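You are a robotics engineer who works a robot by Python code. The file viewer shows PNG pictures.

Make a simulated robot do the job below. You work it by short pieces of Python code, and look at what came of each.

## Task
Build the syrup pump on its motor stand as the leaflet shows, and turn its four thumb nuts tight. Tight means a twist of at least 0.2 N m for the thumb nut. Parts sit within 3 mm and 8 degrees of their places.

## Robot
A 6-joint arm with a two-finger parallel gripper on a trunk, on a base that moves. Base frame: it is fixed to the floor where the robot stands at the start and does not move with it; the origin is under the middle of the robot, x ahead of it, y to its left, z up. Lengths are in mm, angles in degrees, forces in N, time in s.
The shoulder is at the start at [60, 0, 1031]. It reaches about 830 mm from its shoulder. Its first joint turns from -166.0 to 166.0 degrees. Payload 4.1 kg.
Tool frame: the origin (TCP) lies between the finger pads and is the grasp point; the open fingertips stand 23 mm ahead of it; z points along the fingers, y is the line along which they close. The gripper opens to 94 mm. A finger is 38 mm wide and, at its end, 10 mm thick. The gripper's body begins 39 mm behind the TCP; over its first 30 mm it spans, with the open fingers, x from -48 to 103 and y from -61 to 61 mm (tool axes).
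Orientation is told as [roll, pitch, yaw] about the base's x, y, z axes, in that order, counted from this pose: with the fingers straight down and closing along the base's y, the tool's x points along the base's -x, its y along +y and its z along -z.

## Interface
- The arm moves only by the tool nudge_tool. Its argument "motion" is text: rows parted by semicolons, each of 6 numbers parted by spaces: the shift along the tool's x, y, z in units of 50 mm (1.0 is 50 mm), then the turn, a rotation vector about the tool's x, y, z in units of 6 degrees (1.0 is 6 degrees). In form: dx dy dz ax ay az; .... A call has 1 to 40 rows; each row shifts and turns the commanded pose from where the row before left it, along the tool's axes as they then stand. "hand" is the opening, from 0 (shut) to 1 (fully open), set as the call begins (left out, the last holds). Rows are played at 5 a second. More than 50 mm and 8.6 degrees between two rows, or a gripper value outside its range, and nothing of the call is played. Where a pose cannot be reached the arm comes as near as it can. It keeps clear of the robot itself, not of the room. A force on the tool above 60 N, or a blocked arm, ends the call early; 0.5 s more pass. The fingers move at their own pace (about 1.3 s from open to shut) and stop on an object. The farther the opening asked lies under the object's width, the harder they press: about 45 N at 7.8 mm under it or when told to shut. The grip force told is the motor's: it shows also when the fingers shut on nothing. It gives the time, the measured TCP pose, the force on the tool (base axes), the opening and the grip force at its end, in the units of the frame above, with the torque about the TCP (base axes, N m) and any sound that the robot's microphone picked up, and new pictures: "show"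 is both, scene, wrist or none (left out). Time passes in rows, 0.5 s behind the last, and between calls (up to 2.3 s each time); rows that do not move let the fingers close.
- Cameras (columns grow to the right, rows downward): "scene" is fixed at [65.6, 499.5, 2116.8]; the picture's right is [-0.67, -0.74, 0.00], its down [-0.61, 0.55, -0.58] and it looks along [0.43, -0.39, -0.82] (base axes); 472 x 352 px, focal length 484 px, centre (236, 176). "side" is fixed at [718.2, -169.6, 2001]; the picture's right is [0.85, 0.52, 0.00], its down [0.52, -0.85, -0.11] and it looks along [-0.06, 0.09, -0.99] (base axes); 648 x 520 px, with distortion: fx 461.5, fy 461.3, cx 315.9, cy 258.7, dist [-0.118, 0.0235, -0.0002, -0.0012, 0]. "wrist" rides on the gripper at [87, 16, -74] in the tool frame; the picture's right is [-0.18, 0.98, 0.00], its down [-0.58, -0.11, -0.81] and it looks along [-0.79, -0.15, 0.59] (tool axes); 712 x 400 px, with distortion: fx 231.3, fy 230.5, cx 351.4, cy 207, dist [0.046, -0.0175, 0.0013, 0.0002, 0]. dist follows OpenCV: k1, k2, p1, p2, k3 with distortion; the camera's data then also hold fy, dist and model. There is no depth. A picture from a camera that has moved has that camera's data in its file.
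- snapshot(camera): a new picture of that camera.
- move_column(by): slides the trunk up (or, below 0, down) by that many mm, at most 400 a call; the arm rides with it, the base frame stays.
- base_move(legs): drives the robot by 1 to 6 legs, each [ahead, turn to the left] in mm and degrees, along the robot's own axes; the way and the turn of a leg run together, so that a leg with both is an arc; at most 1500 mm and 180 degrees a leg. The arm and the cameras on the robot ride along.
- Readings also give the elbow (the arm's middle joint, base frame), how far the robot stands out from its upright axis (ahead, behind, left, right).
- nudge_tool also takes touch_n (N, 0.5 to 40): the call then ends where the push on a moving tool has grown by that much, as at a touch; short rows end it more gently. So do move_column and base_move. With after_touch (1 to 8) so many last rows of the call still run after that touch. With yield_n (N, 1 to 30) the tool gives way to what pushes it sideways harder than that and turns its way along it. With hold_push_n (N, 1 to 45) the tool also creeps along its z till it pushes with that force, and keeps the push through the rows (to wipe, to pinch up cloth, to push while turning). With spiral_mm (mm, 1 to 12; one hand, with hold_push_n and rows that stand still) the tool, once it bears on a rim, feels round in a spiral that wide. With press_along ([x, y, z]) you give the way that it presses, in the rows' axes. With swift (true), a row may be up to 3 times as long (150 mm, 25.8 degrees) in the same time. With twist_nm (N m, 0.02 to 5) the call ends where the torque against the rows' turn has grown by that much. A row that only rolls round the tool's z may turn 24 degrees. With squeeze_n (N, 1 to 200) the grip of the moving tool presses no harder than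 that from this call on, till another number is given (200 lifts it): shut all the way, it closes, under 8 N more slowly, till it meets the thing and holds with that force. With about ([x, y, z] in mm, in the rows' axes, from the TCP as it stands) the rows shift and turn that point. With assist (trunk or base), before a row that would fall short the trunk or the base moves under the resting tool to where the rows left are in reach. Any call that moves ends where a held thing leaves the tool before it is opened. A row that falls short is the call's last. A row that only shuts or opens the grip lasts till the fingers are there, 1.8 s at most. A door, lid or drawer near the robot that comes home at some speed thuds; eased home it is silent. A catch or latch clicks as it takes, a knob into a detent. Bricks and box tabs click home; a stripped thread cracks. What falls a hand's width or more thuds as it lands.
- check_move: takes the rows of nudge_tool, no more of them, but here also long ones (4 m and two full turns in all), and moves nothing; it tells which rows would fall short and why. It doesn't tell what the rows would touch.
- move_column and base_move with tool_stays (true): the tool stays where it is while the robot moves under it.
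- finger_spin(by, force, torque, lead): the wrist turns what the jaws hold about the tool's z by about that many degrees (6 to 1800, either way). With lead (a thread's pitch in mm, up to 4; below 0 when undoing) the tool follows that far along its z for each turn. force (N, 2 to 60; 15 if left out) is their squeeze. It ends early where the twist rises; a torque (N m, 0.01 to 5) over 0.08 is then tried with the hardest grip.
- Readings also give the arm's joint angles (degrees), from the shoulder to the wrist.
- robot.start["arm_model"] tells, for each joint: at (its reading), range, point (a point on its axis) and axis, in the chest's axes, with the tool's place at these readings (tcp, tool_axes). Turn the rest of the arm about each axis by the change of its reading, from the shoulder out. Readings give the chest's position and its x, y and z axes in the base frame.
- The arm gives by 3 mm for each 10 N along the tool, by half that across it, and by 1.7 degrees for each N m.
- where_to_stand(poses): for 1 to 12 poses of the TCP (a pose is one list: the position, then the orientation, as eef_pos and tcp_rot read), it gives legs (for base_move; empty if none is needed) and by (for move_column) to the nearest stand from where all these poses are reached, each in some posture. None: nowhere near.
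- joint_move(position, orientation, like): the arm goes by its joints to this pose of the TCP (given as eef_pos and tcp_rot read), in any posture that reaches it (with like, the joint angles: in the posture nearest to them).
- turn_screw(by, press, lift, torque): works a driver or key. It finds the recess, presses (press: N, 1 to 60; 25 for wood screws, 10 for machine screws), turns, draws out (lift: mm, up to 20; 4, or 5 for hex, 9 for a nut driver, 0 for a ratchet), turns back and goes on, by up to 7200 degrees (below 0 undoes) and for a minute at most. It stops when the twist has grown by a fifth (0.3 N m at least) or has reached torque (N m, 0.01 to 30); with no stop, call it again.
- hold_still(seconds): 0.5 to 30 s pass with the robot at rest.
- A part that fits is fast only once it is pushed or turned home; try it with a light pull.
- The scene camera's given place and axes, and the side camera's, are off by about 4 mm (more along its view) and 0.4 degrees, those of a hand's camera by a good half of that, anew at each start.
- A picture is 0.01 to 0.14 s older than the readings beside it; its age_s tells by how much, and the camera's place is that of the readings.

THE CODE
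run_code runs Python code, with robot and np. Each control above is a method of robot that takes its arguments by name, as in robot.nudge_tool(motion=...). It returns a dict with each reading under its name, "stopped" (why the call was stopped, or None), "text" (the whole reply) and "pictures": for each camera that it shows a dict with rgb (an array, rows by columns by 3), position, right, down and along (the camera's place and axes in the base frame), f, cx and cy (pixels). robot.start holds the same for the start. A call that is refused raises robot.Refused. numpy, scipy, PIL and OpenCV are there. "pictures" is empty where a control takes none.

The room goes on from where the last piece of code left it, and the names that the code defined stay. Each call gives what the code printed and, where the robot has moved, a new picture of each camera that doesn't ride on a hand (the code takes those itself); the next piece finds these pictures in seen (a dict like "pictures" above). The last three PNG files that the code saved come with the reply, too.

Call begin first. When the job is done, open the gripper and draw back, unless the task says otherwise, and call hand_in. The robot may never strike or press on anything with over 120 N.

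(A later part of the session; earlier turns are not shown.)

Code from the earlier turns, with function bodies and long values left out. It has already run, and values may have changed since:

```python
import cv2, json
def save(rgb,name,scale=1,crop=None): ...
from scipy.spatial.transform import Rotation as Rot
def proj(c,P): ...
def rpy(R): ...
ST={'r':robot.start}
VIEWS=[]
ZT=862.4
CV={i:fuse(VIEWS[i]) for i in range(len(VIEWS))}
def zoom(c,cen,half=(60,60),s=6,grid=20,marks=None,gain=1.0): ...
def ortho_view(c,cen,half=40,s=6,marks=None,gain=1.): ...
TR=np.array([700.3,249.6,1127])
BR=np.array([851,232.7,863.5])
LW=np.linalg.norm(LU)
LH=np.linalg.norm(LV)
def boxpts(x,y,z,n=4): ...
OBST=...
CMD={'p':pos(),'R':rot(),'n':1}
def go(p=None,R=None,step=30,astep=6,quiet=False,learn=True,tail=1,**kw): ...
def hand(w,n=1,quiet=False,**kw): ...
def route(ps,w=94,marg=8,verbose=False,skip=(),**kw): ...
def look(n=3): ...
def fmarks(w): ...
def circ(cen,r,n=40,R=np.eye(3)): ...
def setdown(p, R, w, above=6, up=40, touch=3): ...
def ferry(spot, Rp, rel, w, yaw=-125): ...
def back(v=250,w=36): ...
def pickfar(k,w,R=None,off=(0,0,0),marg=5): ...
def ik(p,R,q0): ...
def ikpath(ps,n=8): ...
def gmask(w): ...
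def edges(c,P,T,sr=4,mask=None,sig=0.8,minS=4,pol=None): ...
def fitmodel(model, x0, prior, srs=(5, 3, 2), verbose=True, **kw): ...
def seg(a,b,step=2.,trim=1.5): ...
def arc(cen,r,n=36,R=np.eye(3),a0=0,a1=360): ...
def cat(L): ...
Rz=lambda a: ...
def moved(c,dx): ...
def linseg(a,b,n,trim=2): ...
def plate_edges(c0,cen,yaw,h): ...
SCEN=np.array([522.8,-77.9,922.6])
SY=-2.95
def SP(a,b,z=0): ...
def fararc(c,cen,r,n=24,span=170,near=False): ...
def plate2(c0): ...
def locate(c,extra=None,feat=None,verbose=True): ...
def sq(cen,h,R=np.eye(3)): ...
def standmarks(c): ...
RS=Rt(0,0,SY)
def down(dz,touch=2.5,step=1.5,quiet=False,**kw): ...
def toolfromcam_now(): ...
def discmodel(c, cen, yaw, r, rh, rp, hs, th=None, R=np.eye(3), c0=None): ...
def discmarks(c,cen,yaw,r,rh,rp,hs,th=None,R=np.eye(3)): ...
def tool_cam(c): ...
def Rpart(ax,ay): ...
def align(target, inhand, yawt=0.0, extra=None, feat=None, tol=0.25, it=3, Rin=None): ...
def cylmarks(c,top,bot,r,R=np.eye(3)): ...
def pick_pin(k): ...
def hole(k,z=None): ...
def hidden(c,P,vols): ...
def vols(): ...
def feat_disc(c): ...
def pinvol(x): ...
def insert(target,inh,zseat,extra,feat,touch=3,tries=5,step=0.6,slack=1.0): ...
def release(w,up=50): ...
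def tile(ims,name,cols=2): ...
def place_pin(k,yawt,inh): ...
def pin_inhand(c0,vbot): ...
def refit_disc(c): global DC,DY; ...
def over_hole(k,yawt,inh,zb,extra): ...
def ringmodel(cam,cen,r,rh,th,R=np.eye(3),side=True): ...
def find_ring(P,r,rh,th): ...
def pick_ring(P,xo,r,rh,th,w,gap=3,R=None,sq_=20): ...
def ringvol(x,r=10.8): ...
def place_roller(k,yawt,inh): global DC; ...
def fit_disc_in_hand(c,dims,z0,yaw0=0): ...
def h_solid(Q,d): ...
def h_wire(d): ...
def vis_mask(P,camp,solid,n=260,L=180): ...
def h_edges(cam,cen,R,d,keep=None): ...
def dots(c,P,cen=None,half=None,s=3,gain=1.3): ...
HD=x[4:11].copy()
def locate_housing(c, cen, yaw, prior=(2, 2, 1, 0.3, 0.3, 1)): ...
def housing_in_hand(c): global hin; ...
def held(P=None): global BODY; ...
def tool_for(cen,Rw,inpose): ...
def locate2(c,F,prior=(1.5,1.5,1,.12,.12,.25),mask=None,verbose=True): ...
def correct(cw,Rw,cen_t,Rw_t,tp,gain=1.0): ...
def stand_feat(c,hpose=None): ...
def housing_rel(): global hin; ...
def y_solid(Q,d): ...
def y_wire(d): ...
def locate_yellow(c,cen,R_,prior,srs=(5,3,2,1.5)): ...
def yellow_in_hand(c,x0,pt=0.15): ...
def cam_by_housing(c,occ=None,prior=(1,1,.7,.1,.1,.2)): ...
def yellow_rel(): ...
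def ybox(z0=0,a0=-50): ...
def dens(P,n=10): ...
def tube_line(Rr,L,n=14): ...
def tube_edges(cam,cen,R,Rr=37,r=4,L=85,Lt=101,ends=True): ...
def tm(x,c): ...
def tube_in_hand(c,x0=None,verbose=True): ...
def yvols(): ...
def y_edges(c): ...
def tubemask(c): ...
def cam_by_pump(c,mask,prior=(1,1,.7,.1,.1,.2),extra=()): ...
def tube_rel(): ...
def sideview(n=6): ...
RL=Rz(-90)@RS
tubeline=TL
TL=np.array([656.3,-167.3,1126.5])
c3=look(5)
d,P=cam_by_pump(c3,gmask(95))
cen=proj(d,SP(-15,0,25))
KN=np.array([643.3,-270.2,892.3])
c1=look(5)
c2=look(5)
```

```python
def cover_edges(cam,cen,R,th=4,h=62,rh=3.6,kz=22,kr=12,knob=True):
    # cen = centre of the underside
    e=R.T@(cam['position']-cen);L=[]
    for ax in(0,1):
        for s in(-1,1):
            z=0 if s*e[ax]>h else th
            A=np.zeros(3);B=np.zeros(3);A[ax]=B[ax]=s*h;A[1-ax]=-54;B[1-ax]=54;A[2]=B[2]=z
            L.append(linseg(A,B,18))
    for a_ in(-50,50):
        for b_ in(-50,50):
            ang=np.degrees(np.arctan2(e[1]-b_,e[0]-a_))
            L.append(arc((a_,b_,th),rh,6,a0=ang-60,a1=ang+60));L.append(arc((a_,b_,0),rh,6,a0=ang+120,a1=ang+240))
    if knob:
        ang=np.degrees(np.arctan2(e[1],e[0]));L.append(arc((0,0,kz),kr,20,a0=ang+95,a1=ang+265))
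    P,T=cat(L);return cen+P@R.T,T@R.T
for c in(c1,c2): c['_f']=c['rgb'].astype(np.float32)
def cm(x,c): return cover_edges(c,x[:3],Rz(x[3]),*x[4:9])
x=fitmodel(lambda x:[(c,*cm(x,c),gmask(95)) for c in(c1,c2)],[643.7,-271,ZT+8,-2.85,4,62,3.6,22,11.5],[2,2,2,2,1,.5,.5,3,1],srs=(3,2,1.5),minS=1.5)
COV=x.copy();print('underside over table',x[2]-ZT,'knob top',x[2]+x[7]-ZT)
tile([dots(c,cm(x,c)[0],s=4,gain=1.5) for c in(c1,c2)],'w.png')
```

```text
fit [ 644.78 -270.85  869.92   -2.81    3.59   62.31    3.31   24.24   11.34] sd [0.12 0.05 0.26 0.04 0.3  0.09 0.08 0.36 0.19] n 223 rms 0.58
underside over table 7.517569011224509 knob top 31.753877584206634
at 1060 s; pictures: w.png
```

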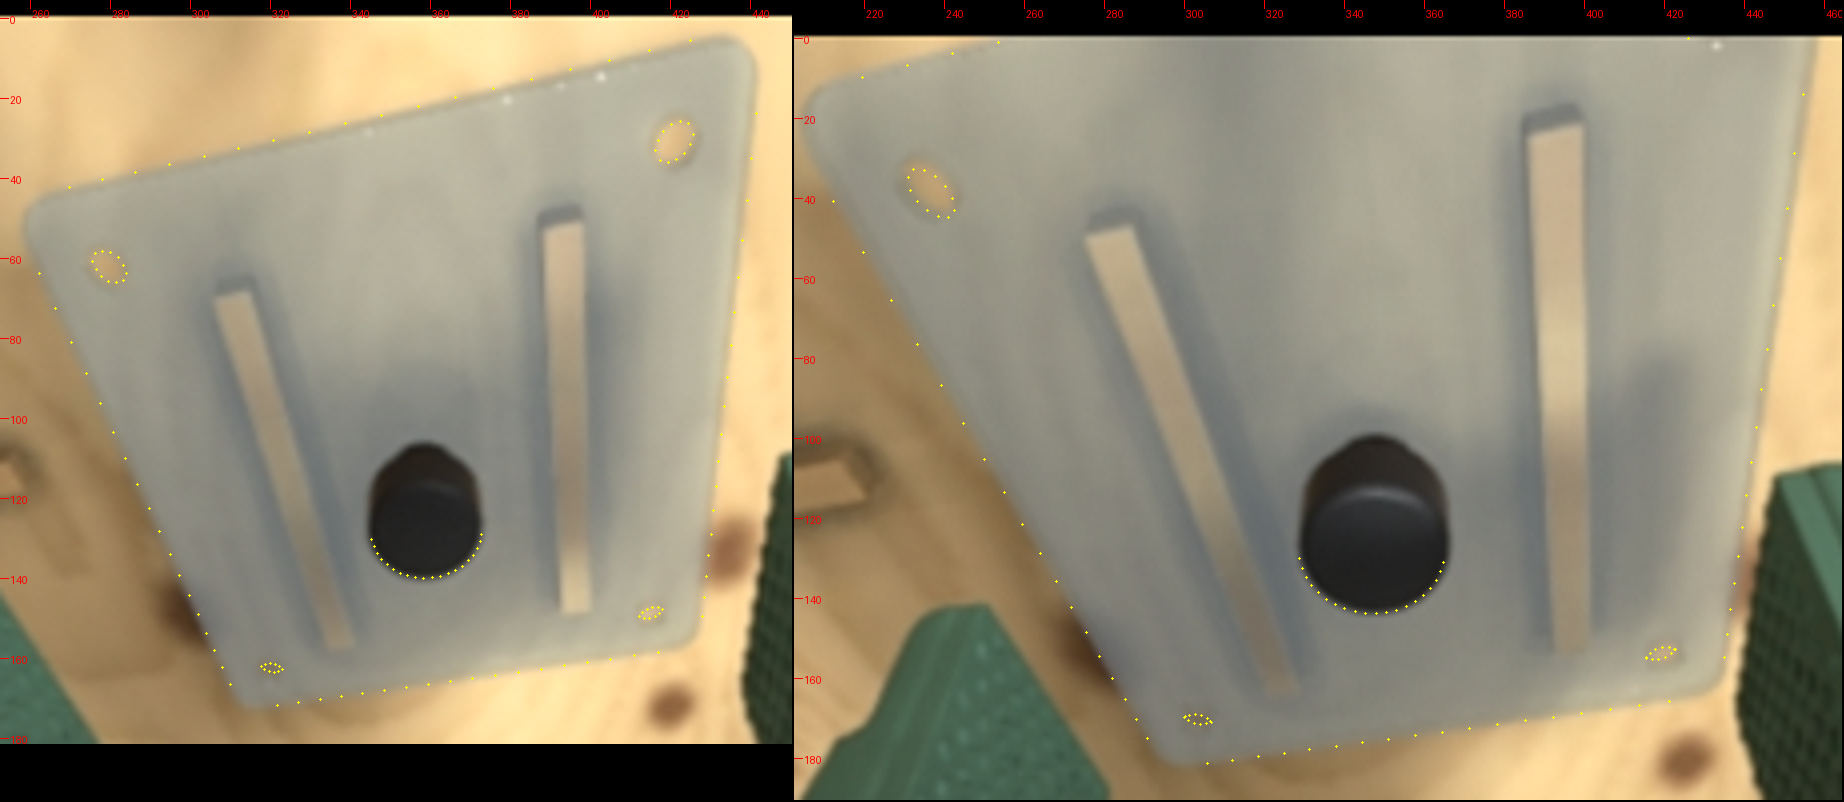

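```python
RCv=Rz(COV[3]-SY)@RS
hand(40,quiet=True)
off=c2['fp']-CMD['p'];print(off)
pg=np.r_[COV[:2],ZT+38]
r=go(pg-off+[0,0,18],RCv,step=10,quiet=True,touch_n=4,learn=False)
c=look(4);t=tool_cam(c);t['_f']=c['rgb'].astype(np.float32)
RB=np.diag([-1.,1,-1])
def cover_in_hand(c,x0,prior=(2,2,1.5,1,1,1.5),knob=False,srs=(4,2,1.5)):
    t=tool_cam(c);t['_f']=c['rgb'].astype(np.float32)
    pose=lambda x:(x[:3],RB@Rot.from_euler('xyz',x[3:6],degrees=True).as_matrix())
    mdl=lambda x:cover_edges(t,*pose(x),3.8,62.2,3.4,24.3,11.4,knob)
    x=fitmodel(lambda x:[(t,*mdl(x),gmask(c['w']+1))],x0,prior,srs=srs,minS=1.5)
    return pose(x),x,t,mdl(x)[0]
_,x,t,P=cover_in_hand(c,[0,0,48,0,0,0],knob=True)
r=go(CMD['p']+CMD['R']@[x[0],x[1],0]-[0,0,x[2]-30],step=4,touch_n=3,learn=False)
c=look(4);_,x,t,P=cover_in_hand(c,[0,0,30,0,0,0],knob=True)
save(dots(t,P,s=4,gain=1.4),'w.png')
```

```text
[-1.05  1.31 -0.04]
fit [ 1.93  1.47 48.69  0.07  0.01  0.11] sd [0.08 0.04 0.07 0.11 0.11 0.07] n 70 rms 0.36
t 1066.1 pos [643.7, -270.6, 900.8] rot [0.0, -0.1, -3.0] F [-0.4, -0.2, 0.5] M [0.01, -0.01, 0.01] w 39.9 g 0.0 | stop: None ["joints allow a turn about the tool's z of: [160.0, -180.0]"]
fit [-0.81  0.71 29.76  0.02  0.02  0.14] sd [0.04 0.04 0.05 0.1  0.08 0.05] n 90 rms 0.45
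at 1067 s; pictures: scene, side, w.png
```

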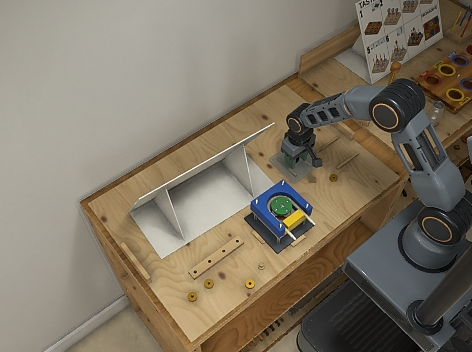

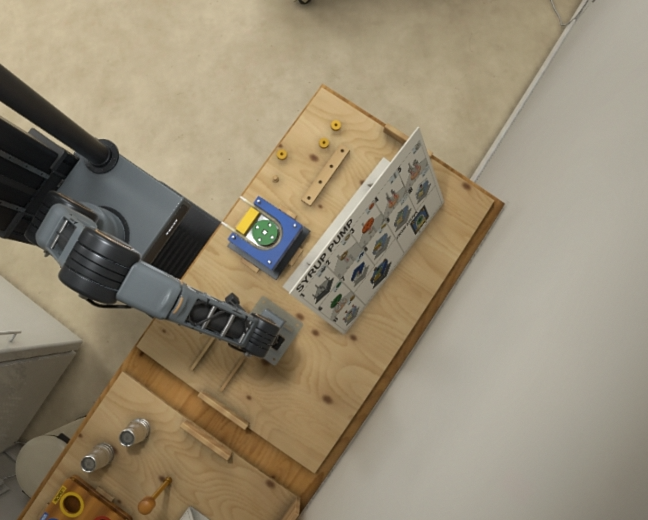

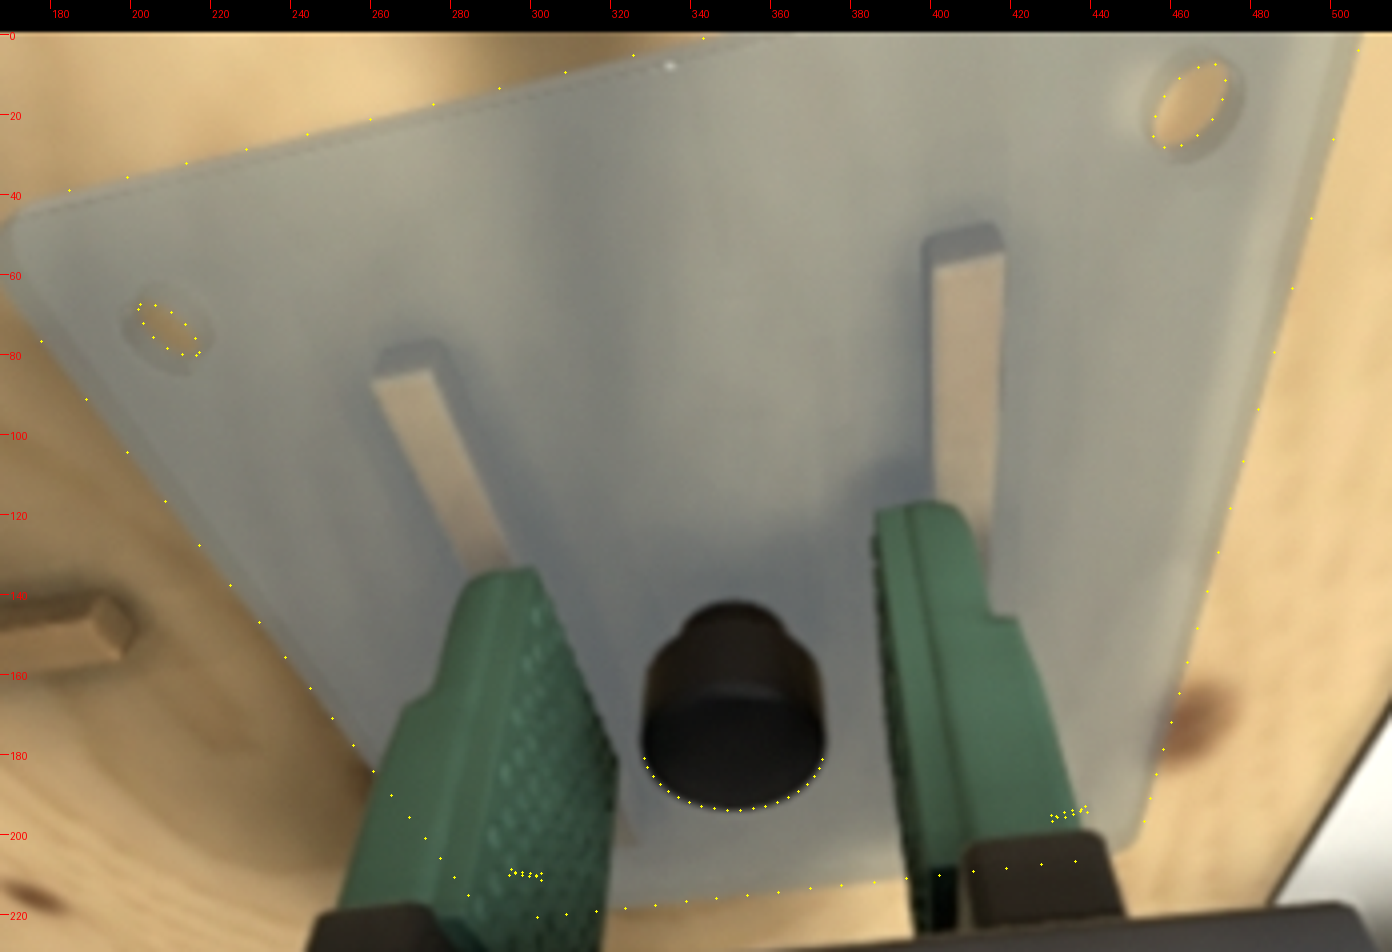

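```python
r=hand(0,n=3,squeeze_n=35); assert 20<r['gripper_width']<26
go(CMD['p']+[0,0,20],step=4,quiet=False,learn=False)
c=look(4);cin,x,t,P=cover_in_hand(c,[-0.8,0,29.8,0,0,0],knob=True)
held(cin[0]+boxpts((-62,62),(-62,62),(0,4),12)@cin[1].T)
p,R=tool_for(SP(0,0,80),Rz(SY),cin);print(p,rpy(R))
route([(np.r_[CMD['p'][:2]-[40,0],960],CMD['R']),(np.r_[540,-270,p[2]],R),(p,R)],w=24,verbose=True,step=20,marg=8)
c=look(5);cin,x,t,P=cover_in_hand(c,x,knob=True)
save(dots(t,P,s=5,gain=1.2),'w.png')
```

```text
t 1068.8 pos [643.9, -270.6, 900.8] rot [0.0, -0.2, -2.8] F [-0.6, -0.2, 0.3] M [0.01, 0.02, 0.02] w 22.8 g 30.9 | stop: None ['mean force: [0.14, -0.14, 0.02]', "joints allow a turn about the tool's z of: [160.0, -180.0]"]
t 1070.1 pos [644.0, -270.9, 920.7] rot [0.0, -0.2, -2.8] F [-0.3, 0.0, -0.6] M [0.0, -0.02, 0.0] w 22.8 g 31.0 | stop: None ["joints allow a turn about the tool's z of: [160.0, -180.0]"]
fit [-0.72  0.45 29.66 -0.27  0.06 -0.22] sd [0.04 0.06 0.06 0.14 0.08 0.04] n 85 rms 0.47
[ 522.02  -78.45 1032.26] [ 0.27 -0.06 -2.73]
[ 604. -271.  960.] [ 0.  0. -3.] {'L': 464, 'leafG': 61, 'wallG': 255, 'tableB': 31, 'leafA': 49, 'wallA': 265, 'block': 521, 'stand': 61} 
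[ 540. -270. 1032.] [ 0. -0. -3.] {'L': 426, 'leafG': 73, 'wallG': 297, 'tableB': 73, 'leafA': 62, 'wallA': 306, 'block': 524, 'stand': 63} 
[ 522.  -78. 1032.] [ 0. -0. -3.] {'L': 425, 'leafG': 72, 'wallG': 358, 'tableB': 140, 'leafA': 82, 'wallA': 367, 'block': 350, 'stand': 24} 
fit [-0.73  0.28 29.6  -0.02 -0.03 -0.21] sd [0.04 0.07 0.05 0.15 0.08 0.04] n 82 rms 0.53
at 1076 s; pictures: scene, side, w.png
```

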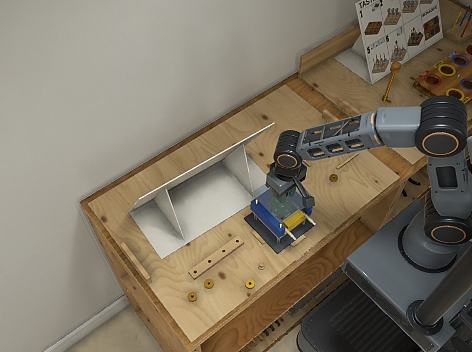

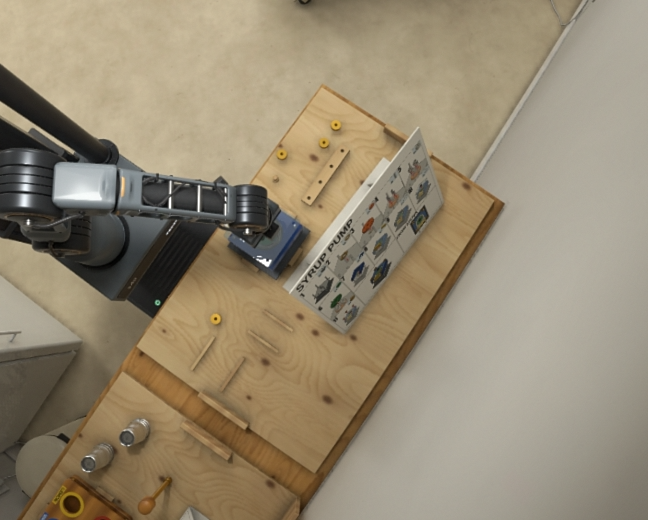

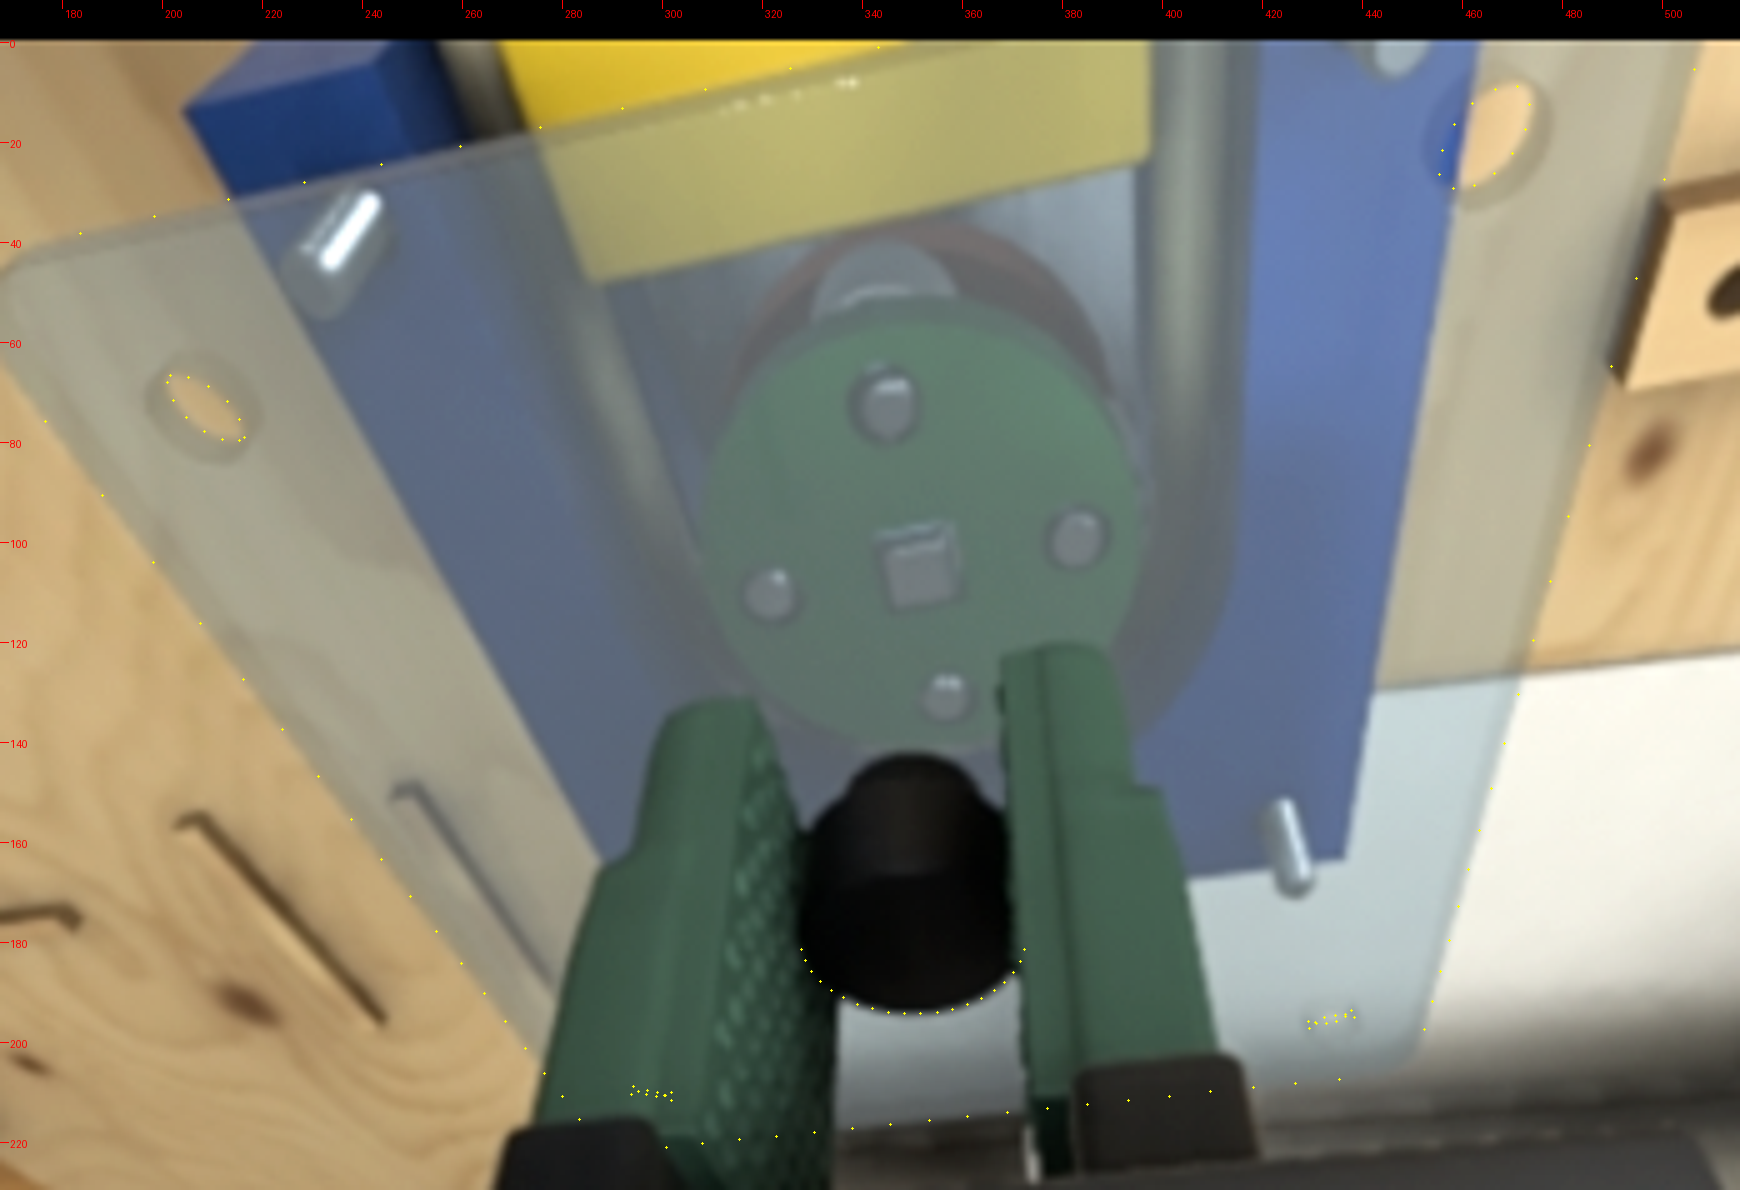

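```python
def stud_edges(cam,cen=None,Rs=None,z0=41,zt=55.4,which=((-50,-50),(-50,50),(50,50),(50,-50)),r=3.0):
    cen=SCEN if cen is None else cen;Rs=Rz(SY) if Rs is None else Rs
    e=Rs.T@(cam['position']-cen);L=[]
    for a_,b_ in which:
        ang=np.arctan2(e[1]-b_,e[0]-a_)
        for s in(-1,1):
            q=np.array([a_+r*np.cos(ang+s*np.pi/2),b_+r*np.sin(ang+s*np.pi/2),0]);L.append(linseg(q+[0,0,z0],q+[0,0,zt-1],7,0))
        L.append(arc((a_,b_,zt-0.2),r-0.2,7,a0=np.degrees(ang)+120,a1=np.degrees(ang)+240))
    P,T=cat(L);return cen+P@Rs.T,T@Rs.T
def cover_rel(show=True):
    c=look(5);m=gmask(c['w']+1).copy();t=tool_cam(c)
    cv2.fillConvexPoly(m,cv2.convexHull(np.round(proj(t,np.vstack([circ(cin[0]+[0,0,-z],13) for z in(4,25)]))).astype(np.int32)),0)
    P,T,k=h_edges(c,SCEN,Rz(SY),HD)
    q=(P-SCEN)@Rz(SY);k=q[:,2]>37
    vol=[np.vstack([circ(SP(a,b,z),3.6,8) for z in (38,56)]) for a in(-50,50) for b in(-50,50)]
    k&=~hidden(c,P,vol)
    F=cat([(P[k],T[k]),stud_edges(c)])
    d=locate2(c,F,(1,1,1,.1,.1,.2),mask=m)
    cw=d['fp']+d['fR']@cin[0];Rw=d['fR']@cin[1]
    print('cover at',Rz(SY).T@(cw-SCEN),'rot',np.degrees(Rot.from_matrix(Rz(SY).T@Rw).as_rotvec()),'vis-fused',d['fp']-c['fp'],'F',ST['r']['mean force'])
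    if show:
        ims=[]
        for a_,b_ in((-50,-50),(-50,50),(50,50)):
            H=cw+Rw@[a_,b_,0];S=SP(a_,b_,55.4);cen=proj(d,S)
            ims.append(zoom(d,cen,(25,25),12,grid=10,gain=1.2,marks=[proj(d,circ(S,3)),proj(d,circ(H,3.5))]))
        for a_,b_ in((-50,-50),(-50,50),(50,50)):
            ims.append(zoom(d,proj(d,SP(a_,b_,55.4)),(25,25),12,grid=10,gain=1.2))
        tile(ims,'w.png',3)
    return d,F[0],cw,Rw
d,P,cw,Rw=cover_rel(False)
correct(cw,Rw,SP(0,0,76),Rz(SY),d['fp'])
r=down(15,touch=3,step=3)
d,P,cw,Rw=cover_rel()
```

```text
fit [-0.89 -0.07 -1.54  0.1  -0.04  0.03] sd [0.21 0.25 0.15 0.08 0.08 0.05] n 98 rms 0.69
cover at [-1.29 -0.48 79.2 ] rot [ 0.02 -0.19  0.04] vis-fused [-0.83  0.11 -1.52] F [-0.03, -0.01, -1.66]
down free  z 1014.3 tip over plate 68.7 F [-0.1, 0.0, -1.4] M [-0.04, 0.01, 0.02] w 22.8 []
fit [-0.57 -0.15 -1.21  0.16 -0.04 -0.  ] sd [0.17 0.22 0.13 0.08 0.07 0.05] n 93 rms 0.73
cover at [ 0.01  0.04 60.56] rot [0.38 0.33 0.01] vis-fused [-0.51  0.05 -1.21] F [-0.21, 0.01, -1.15]
at 1079 s; pictures: scene, side, w.png
```

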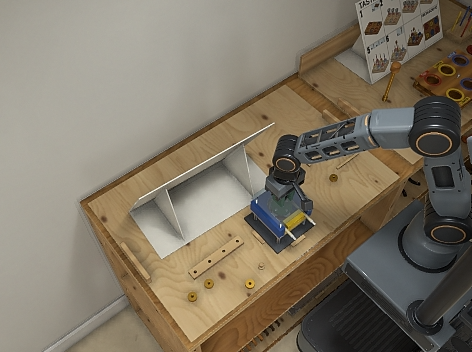

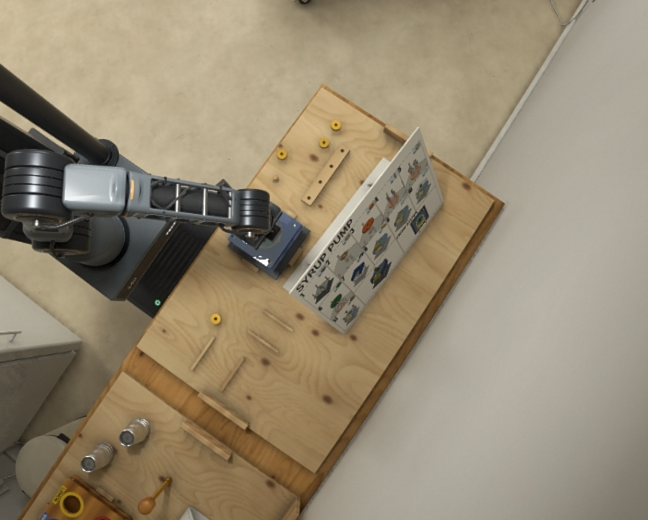

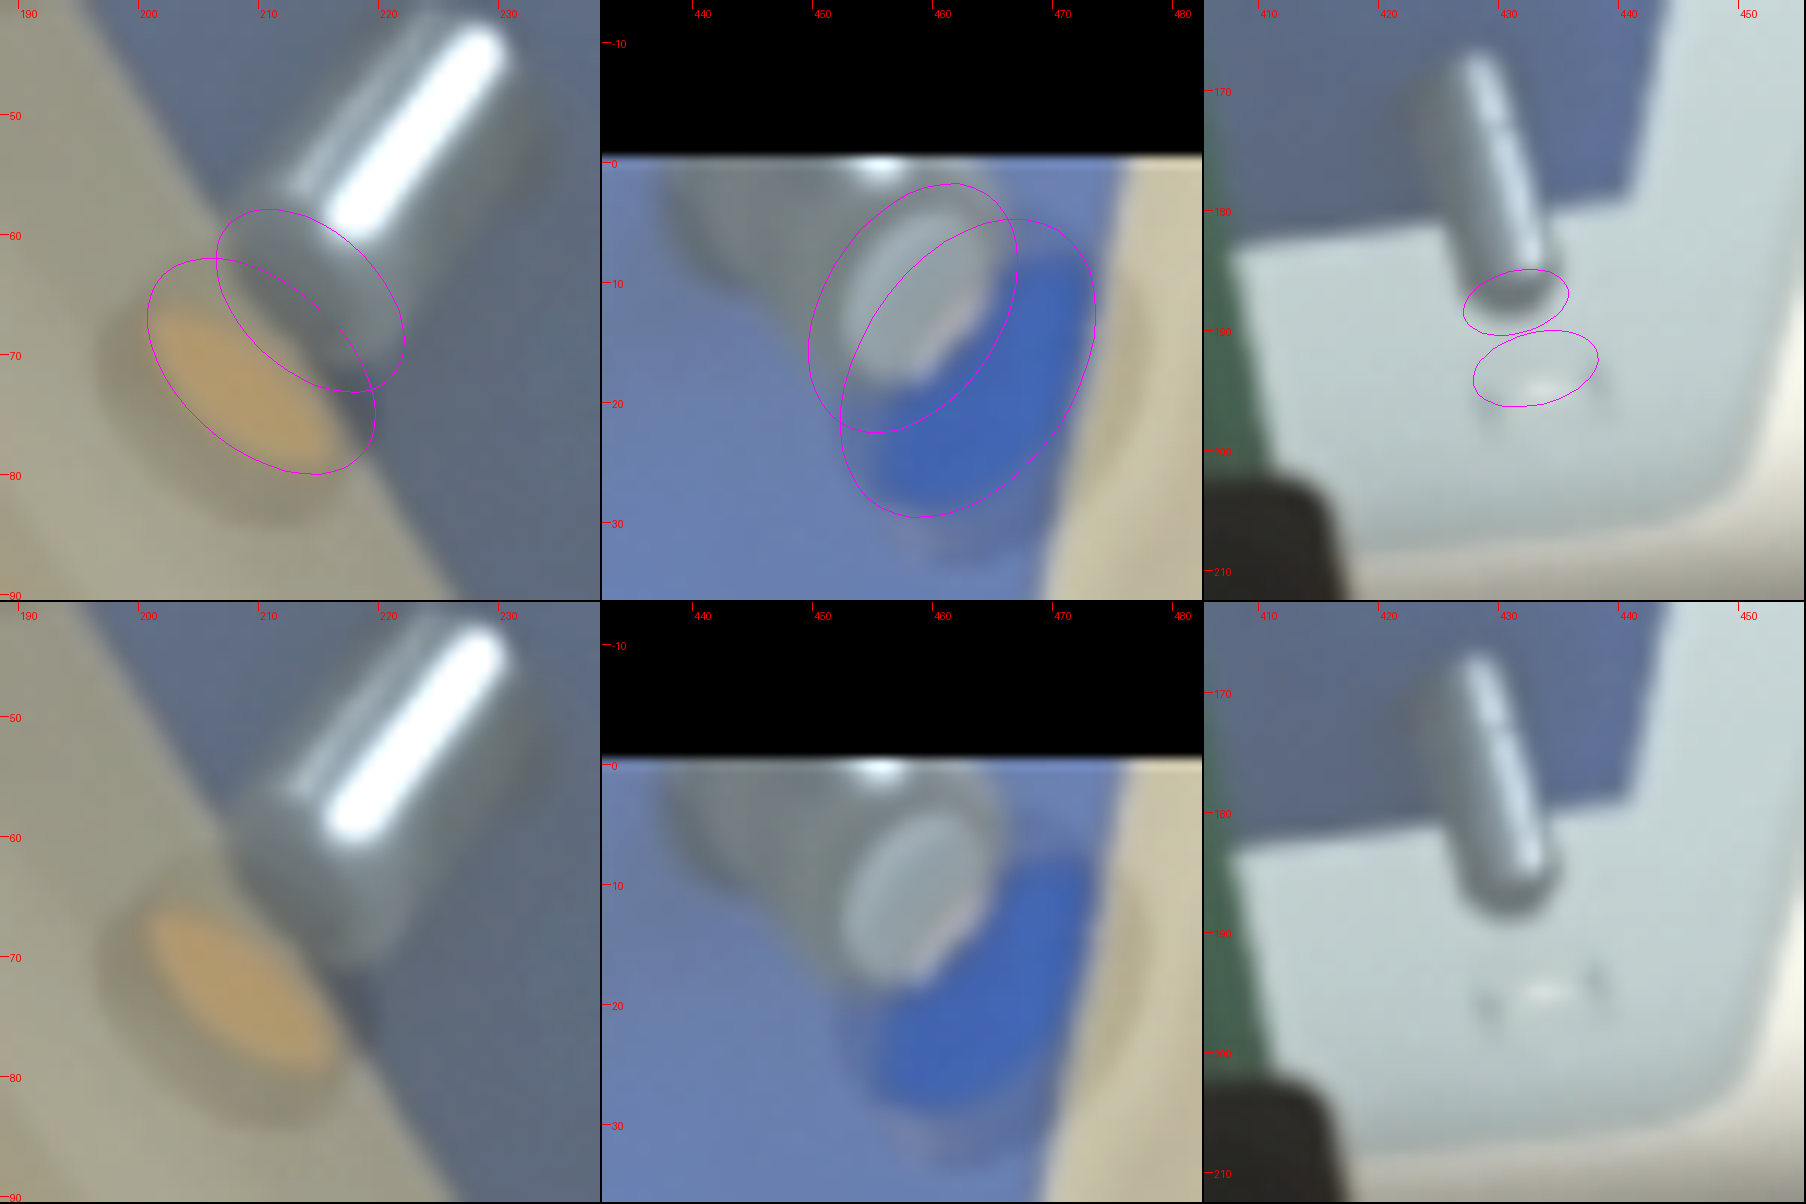

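```python
r=down(10,touch=2.5,step=1.0)
d,P,cw,Rw=cover_rel()
c=CV[len(VIEWS)-1];_,x2,t,P=cover_in_hand(c,x,knob=True)
```

```text
down TOUCH  z 1007.4 tip over plate 61.8 F [0.0, -0.2, -0.5] M [0.0, 0.0, -0.01] w 22.8 []
fit [-0.97 -0.94 -0.83  0.23 -0.04 -0.02] sd [0.15 0.2  0.13 0.07 0.07 0.04] n 101 rms 0.73
cover at [ 0.    0.49 54.32] rot [0.43 0.27 0.02] vis-fused [-0.93 -0.67 -0.86] F [-0.01, -0.72, -1.36]
fit [-0.85  0.53 29.22 -1.   -0.66 -0.52] sd [0.04 0.08 0.06 0.17 0.1  0.05] n 81 rms 0.77
at 1082 s; pictures: scene, side, w.png
```

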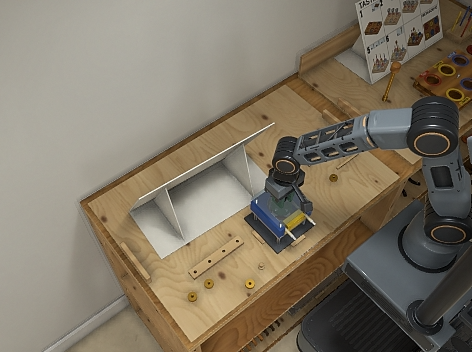

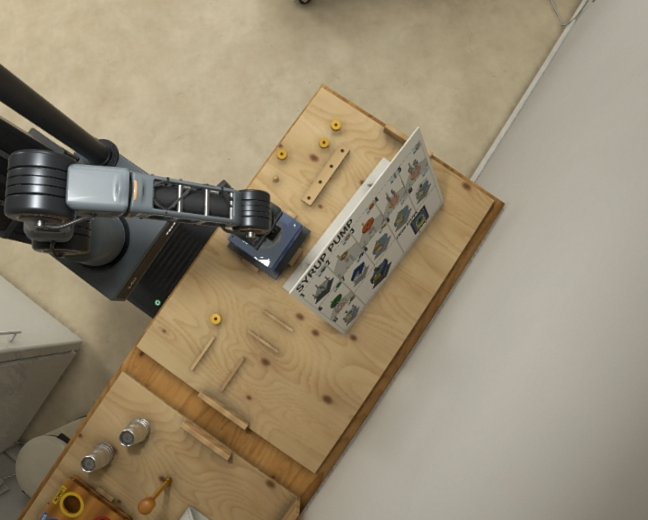

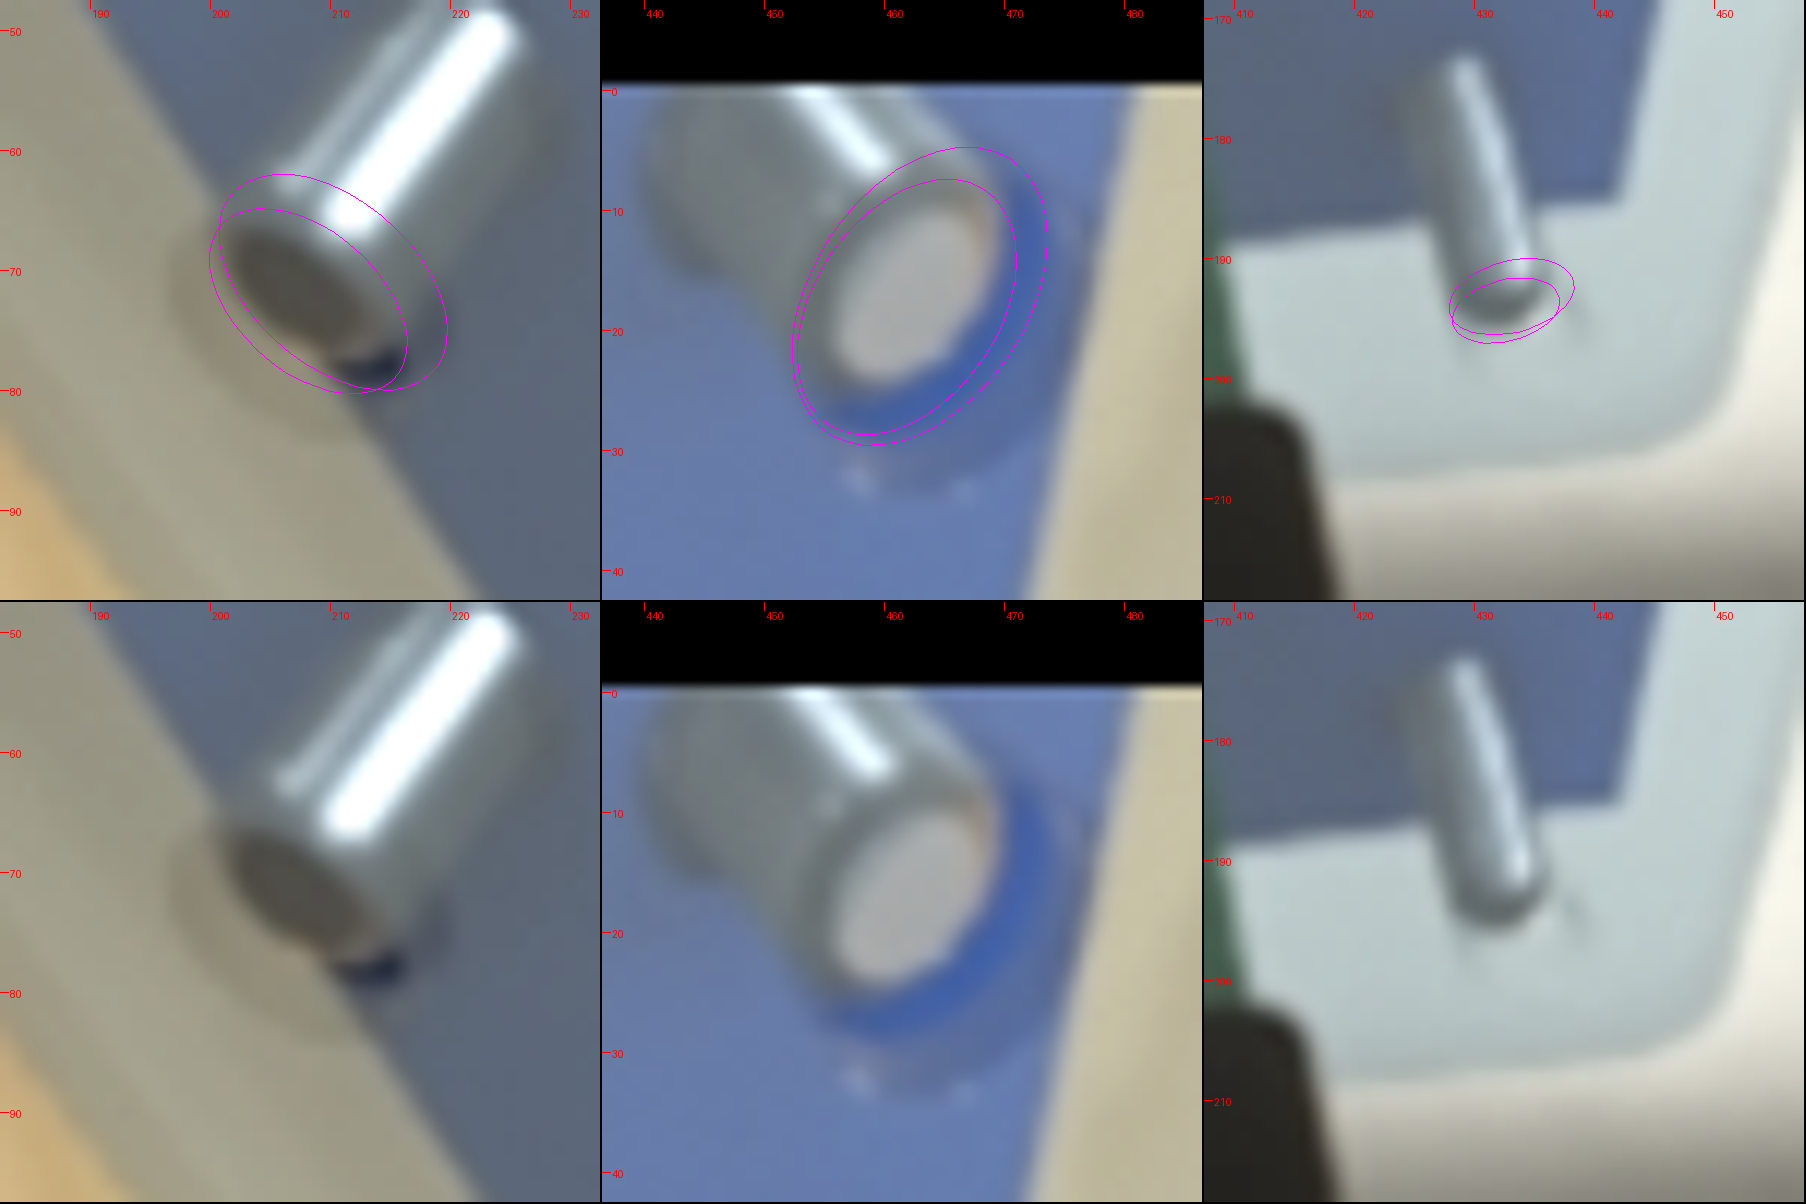

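```python
go(CMD['p']+Rz(SY)@[-0.3,-0.9,0.3],quiet=True,learn=False)
r=down(8,touch=3,step=0.8)
d,P,cw,Rw=cover_rel()
c=CV[len(VIEWS)-1];_,x2,t,P=cover_in_hand(c,x,knob=True)
```

```text
down free  z 999.7 tip over plate 54.1 F [0.2, -0.6, -0.8] M [0.0, 0.03, -0.01] w 22.8 []
fit [-0.63 -0.48 -1.24  0.08  0.    0.02] sd [0.13 0.18 0.12 0.07 0.06 0.04] n 99 rms 0.60
cover at [-0.04 -0.65 47.53] rot [0.35 0.33 0.02] vis-fused [-0.62 -0.35 -1.27] F [0.18, 0.49, -0.98]
fit [-0.8   0.32 29.62 -0.18 -0.16 -0.26] sd [0.04 0.07 0.06 0.16 0.12 0.05] n 74 rms 0.56
at 1086 s; pictures: scene, side, w.png
```

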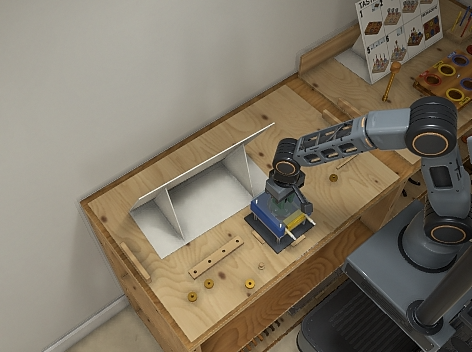

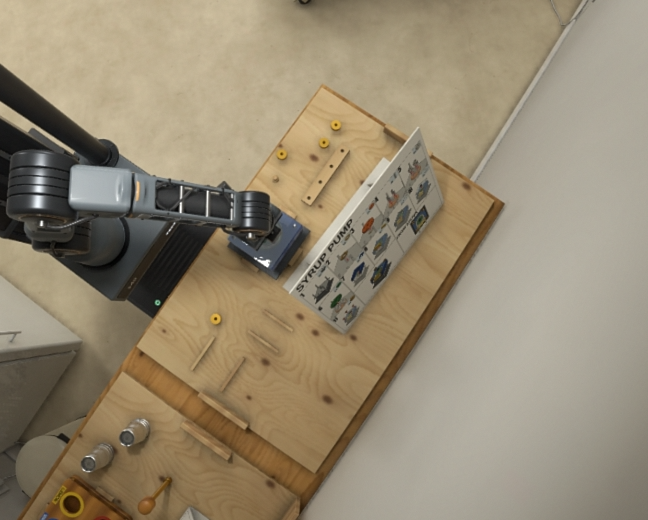

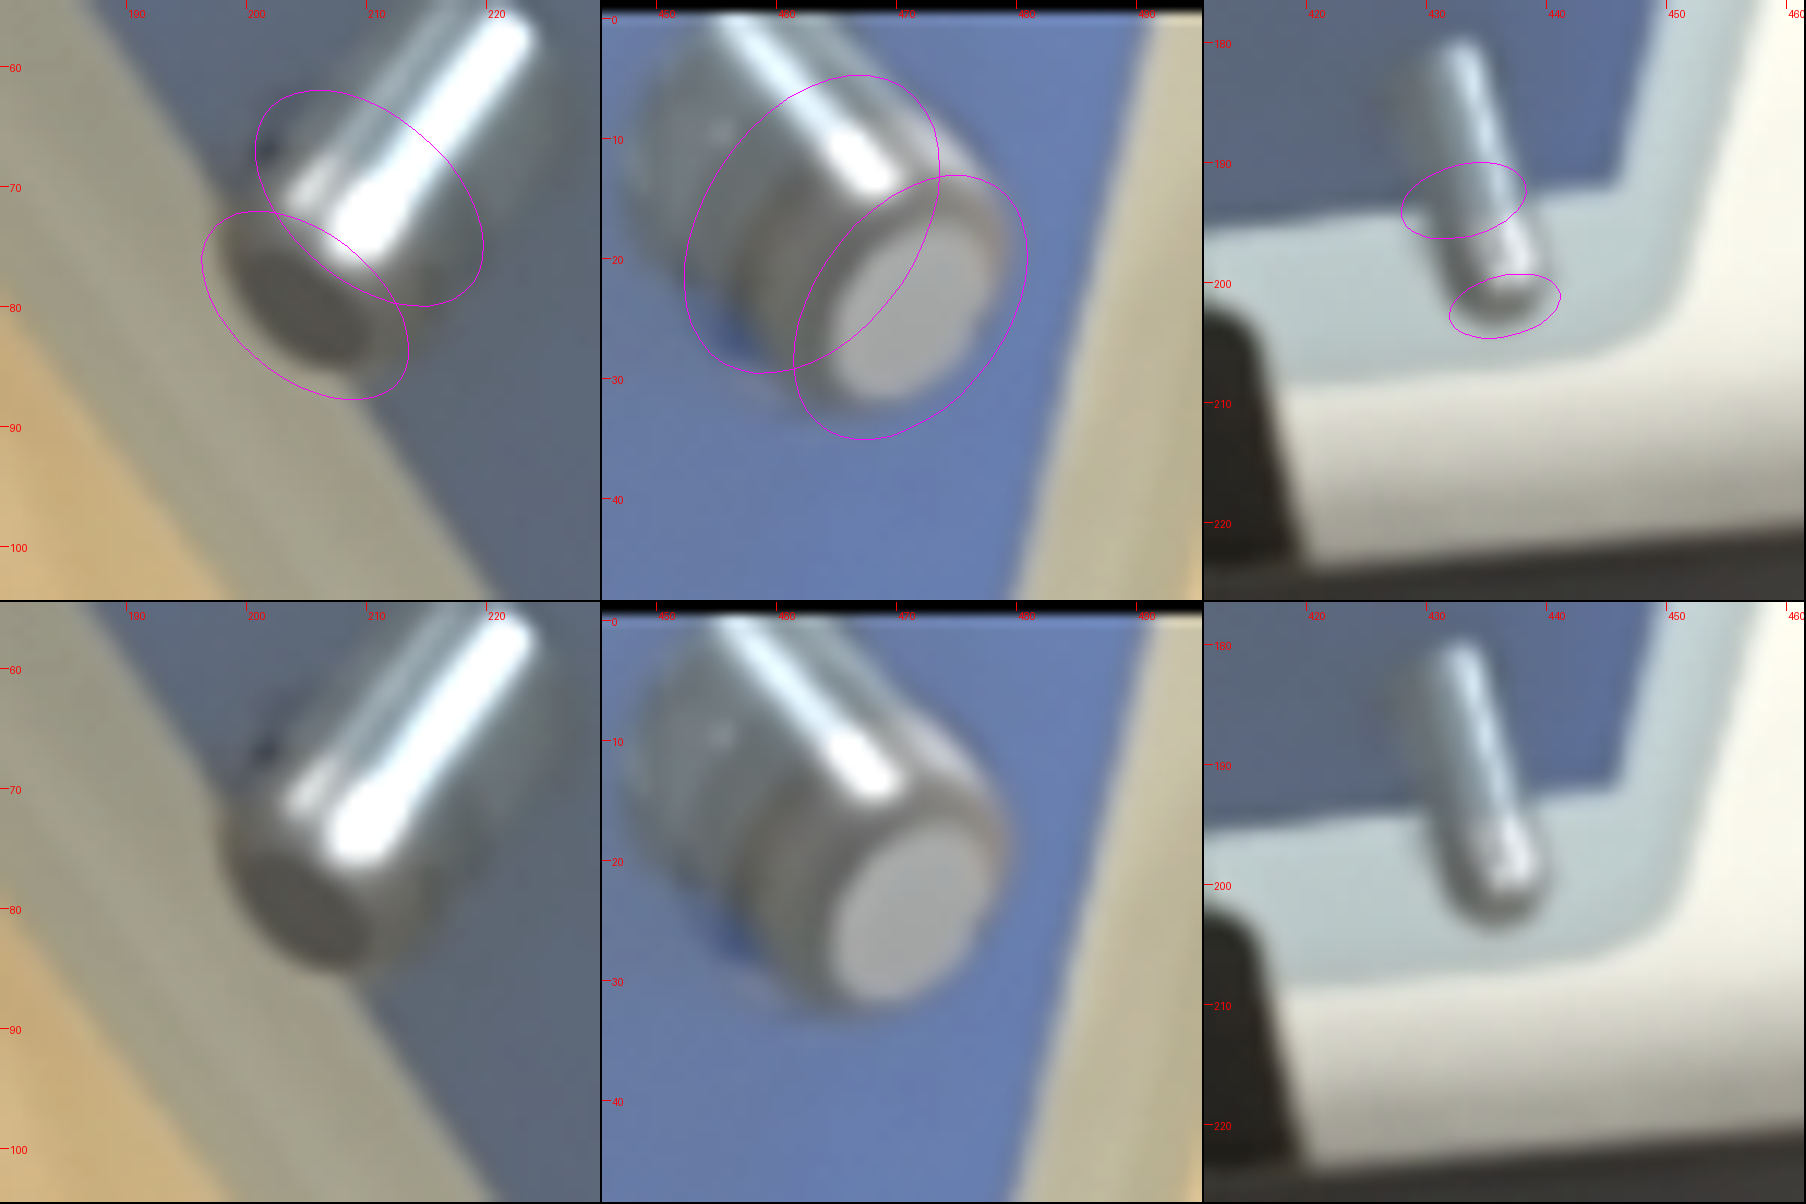

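```python
r=down(14,touch=5,step=1.0)
d,P,cw,Rw=cover_rel(False)
c=CV[len(VIEWS)-1];_,x2,t,P=cover_in_hand(c,x,knob=True)
save(zoom(c,(340,115),(190,115),5,gain=1.2),'w.png')
```

```text
down TOUCH  z 992.5 tip over plate 46.9 F [0.3, -0.7, 0.0] M [0.06, 0.02, 0.0] w 22.8 []
fit [-0.21  0.06 -0.99  0.1   0.04  0.08] sd [0.12 0.18 0.11 0.06 0.06 0.05] n 111 rms 0.74
cover at [-0.34 -0.37 39.18] rot [0.13 0.19 0.12] vis-fused [-0.23  0.3  -1.08] F [0.04, -0.02, 0.43]
fit [-0.83  0.23 29.69  0.07 -0.15 -0.21] sd [0.04 0.06 0.06 0.14 0.08 0.05] n 80 rms 0.58
at 1089 s; pictures: scene, side, w.png
```

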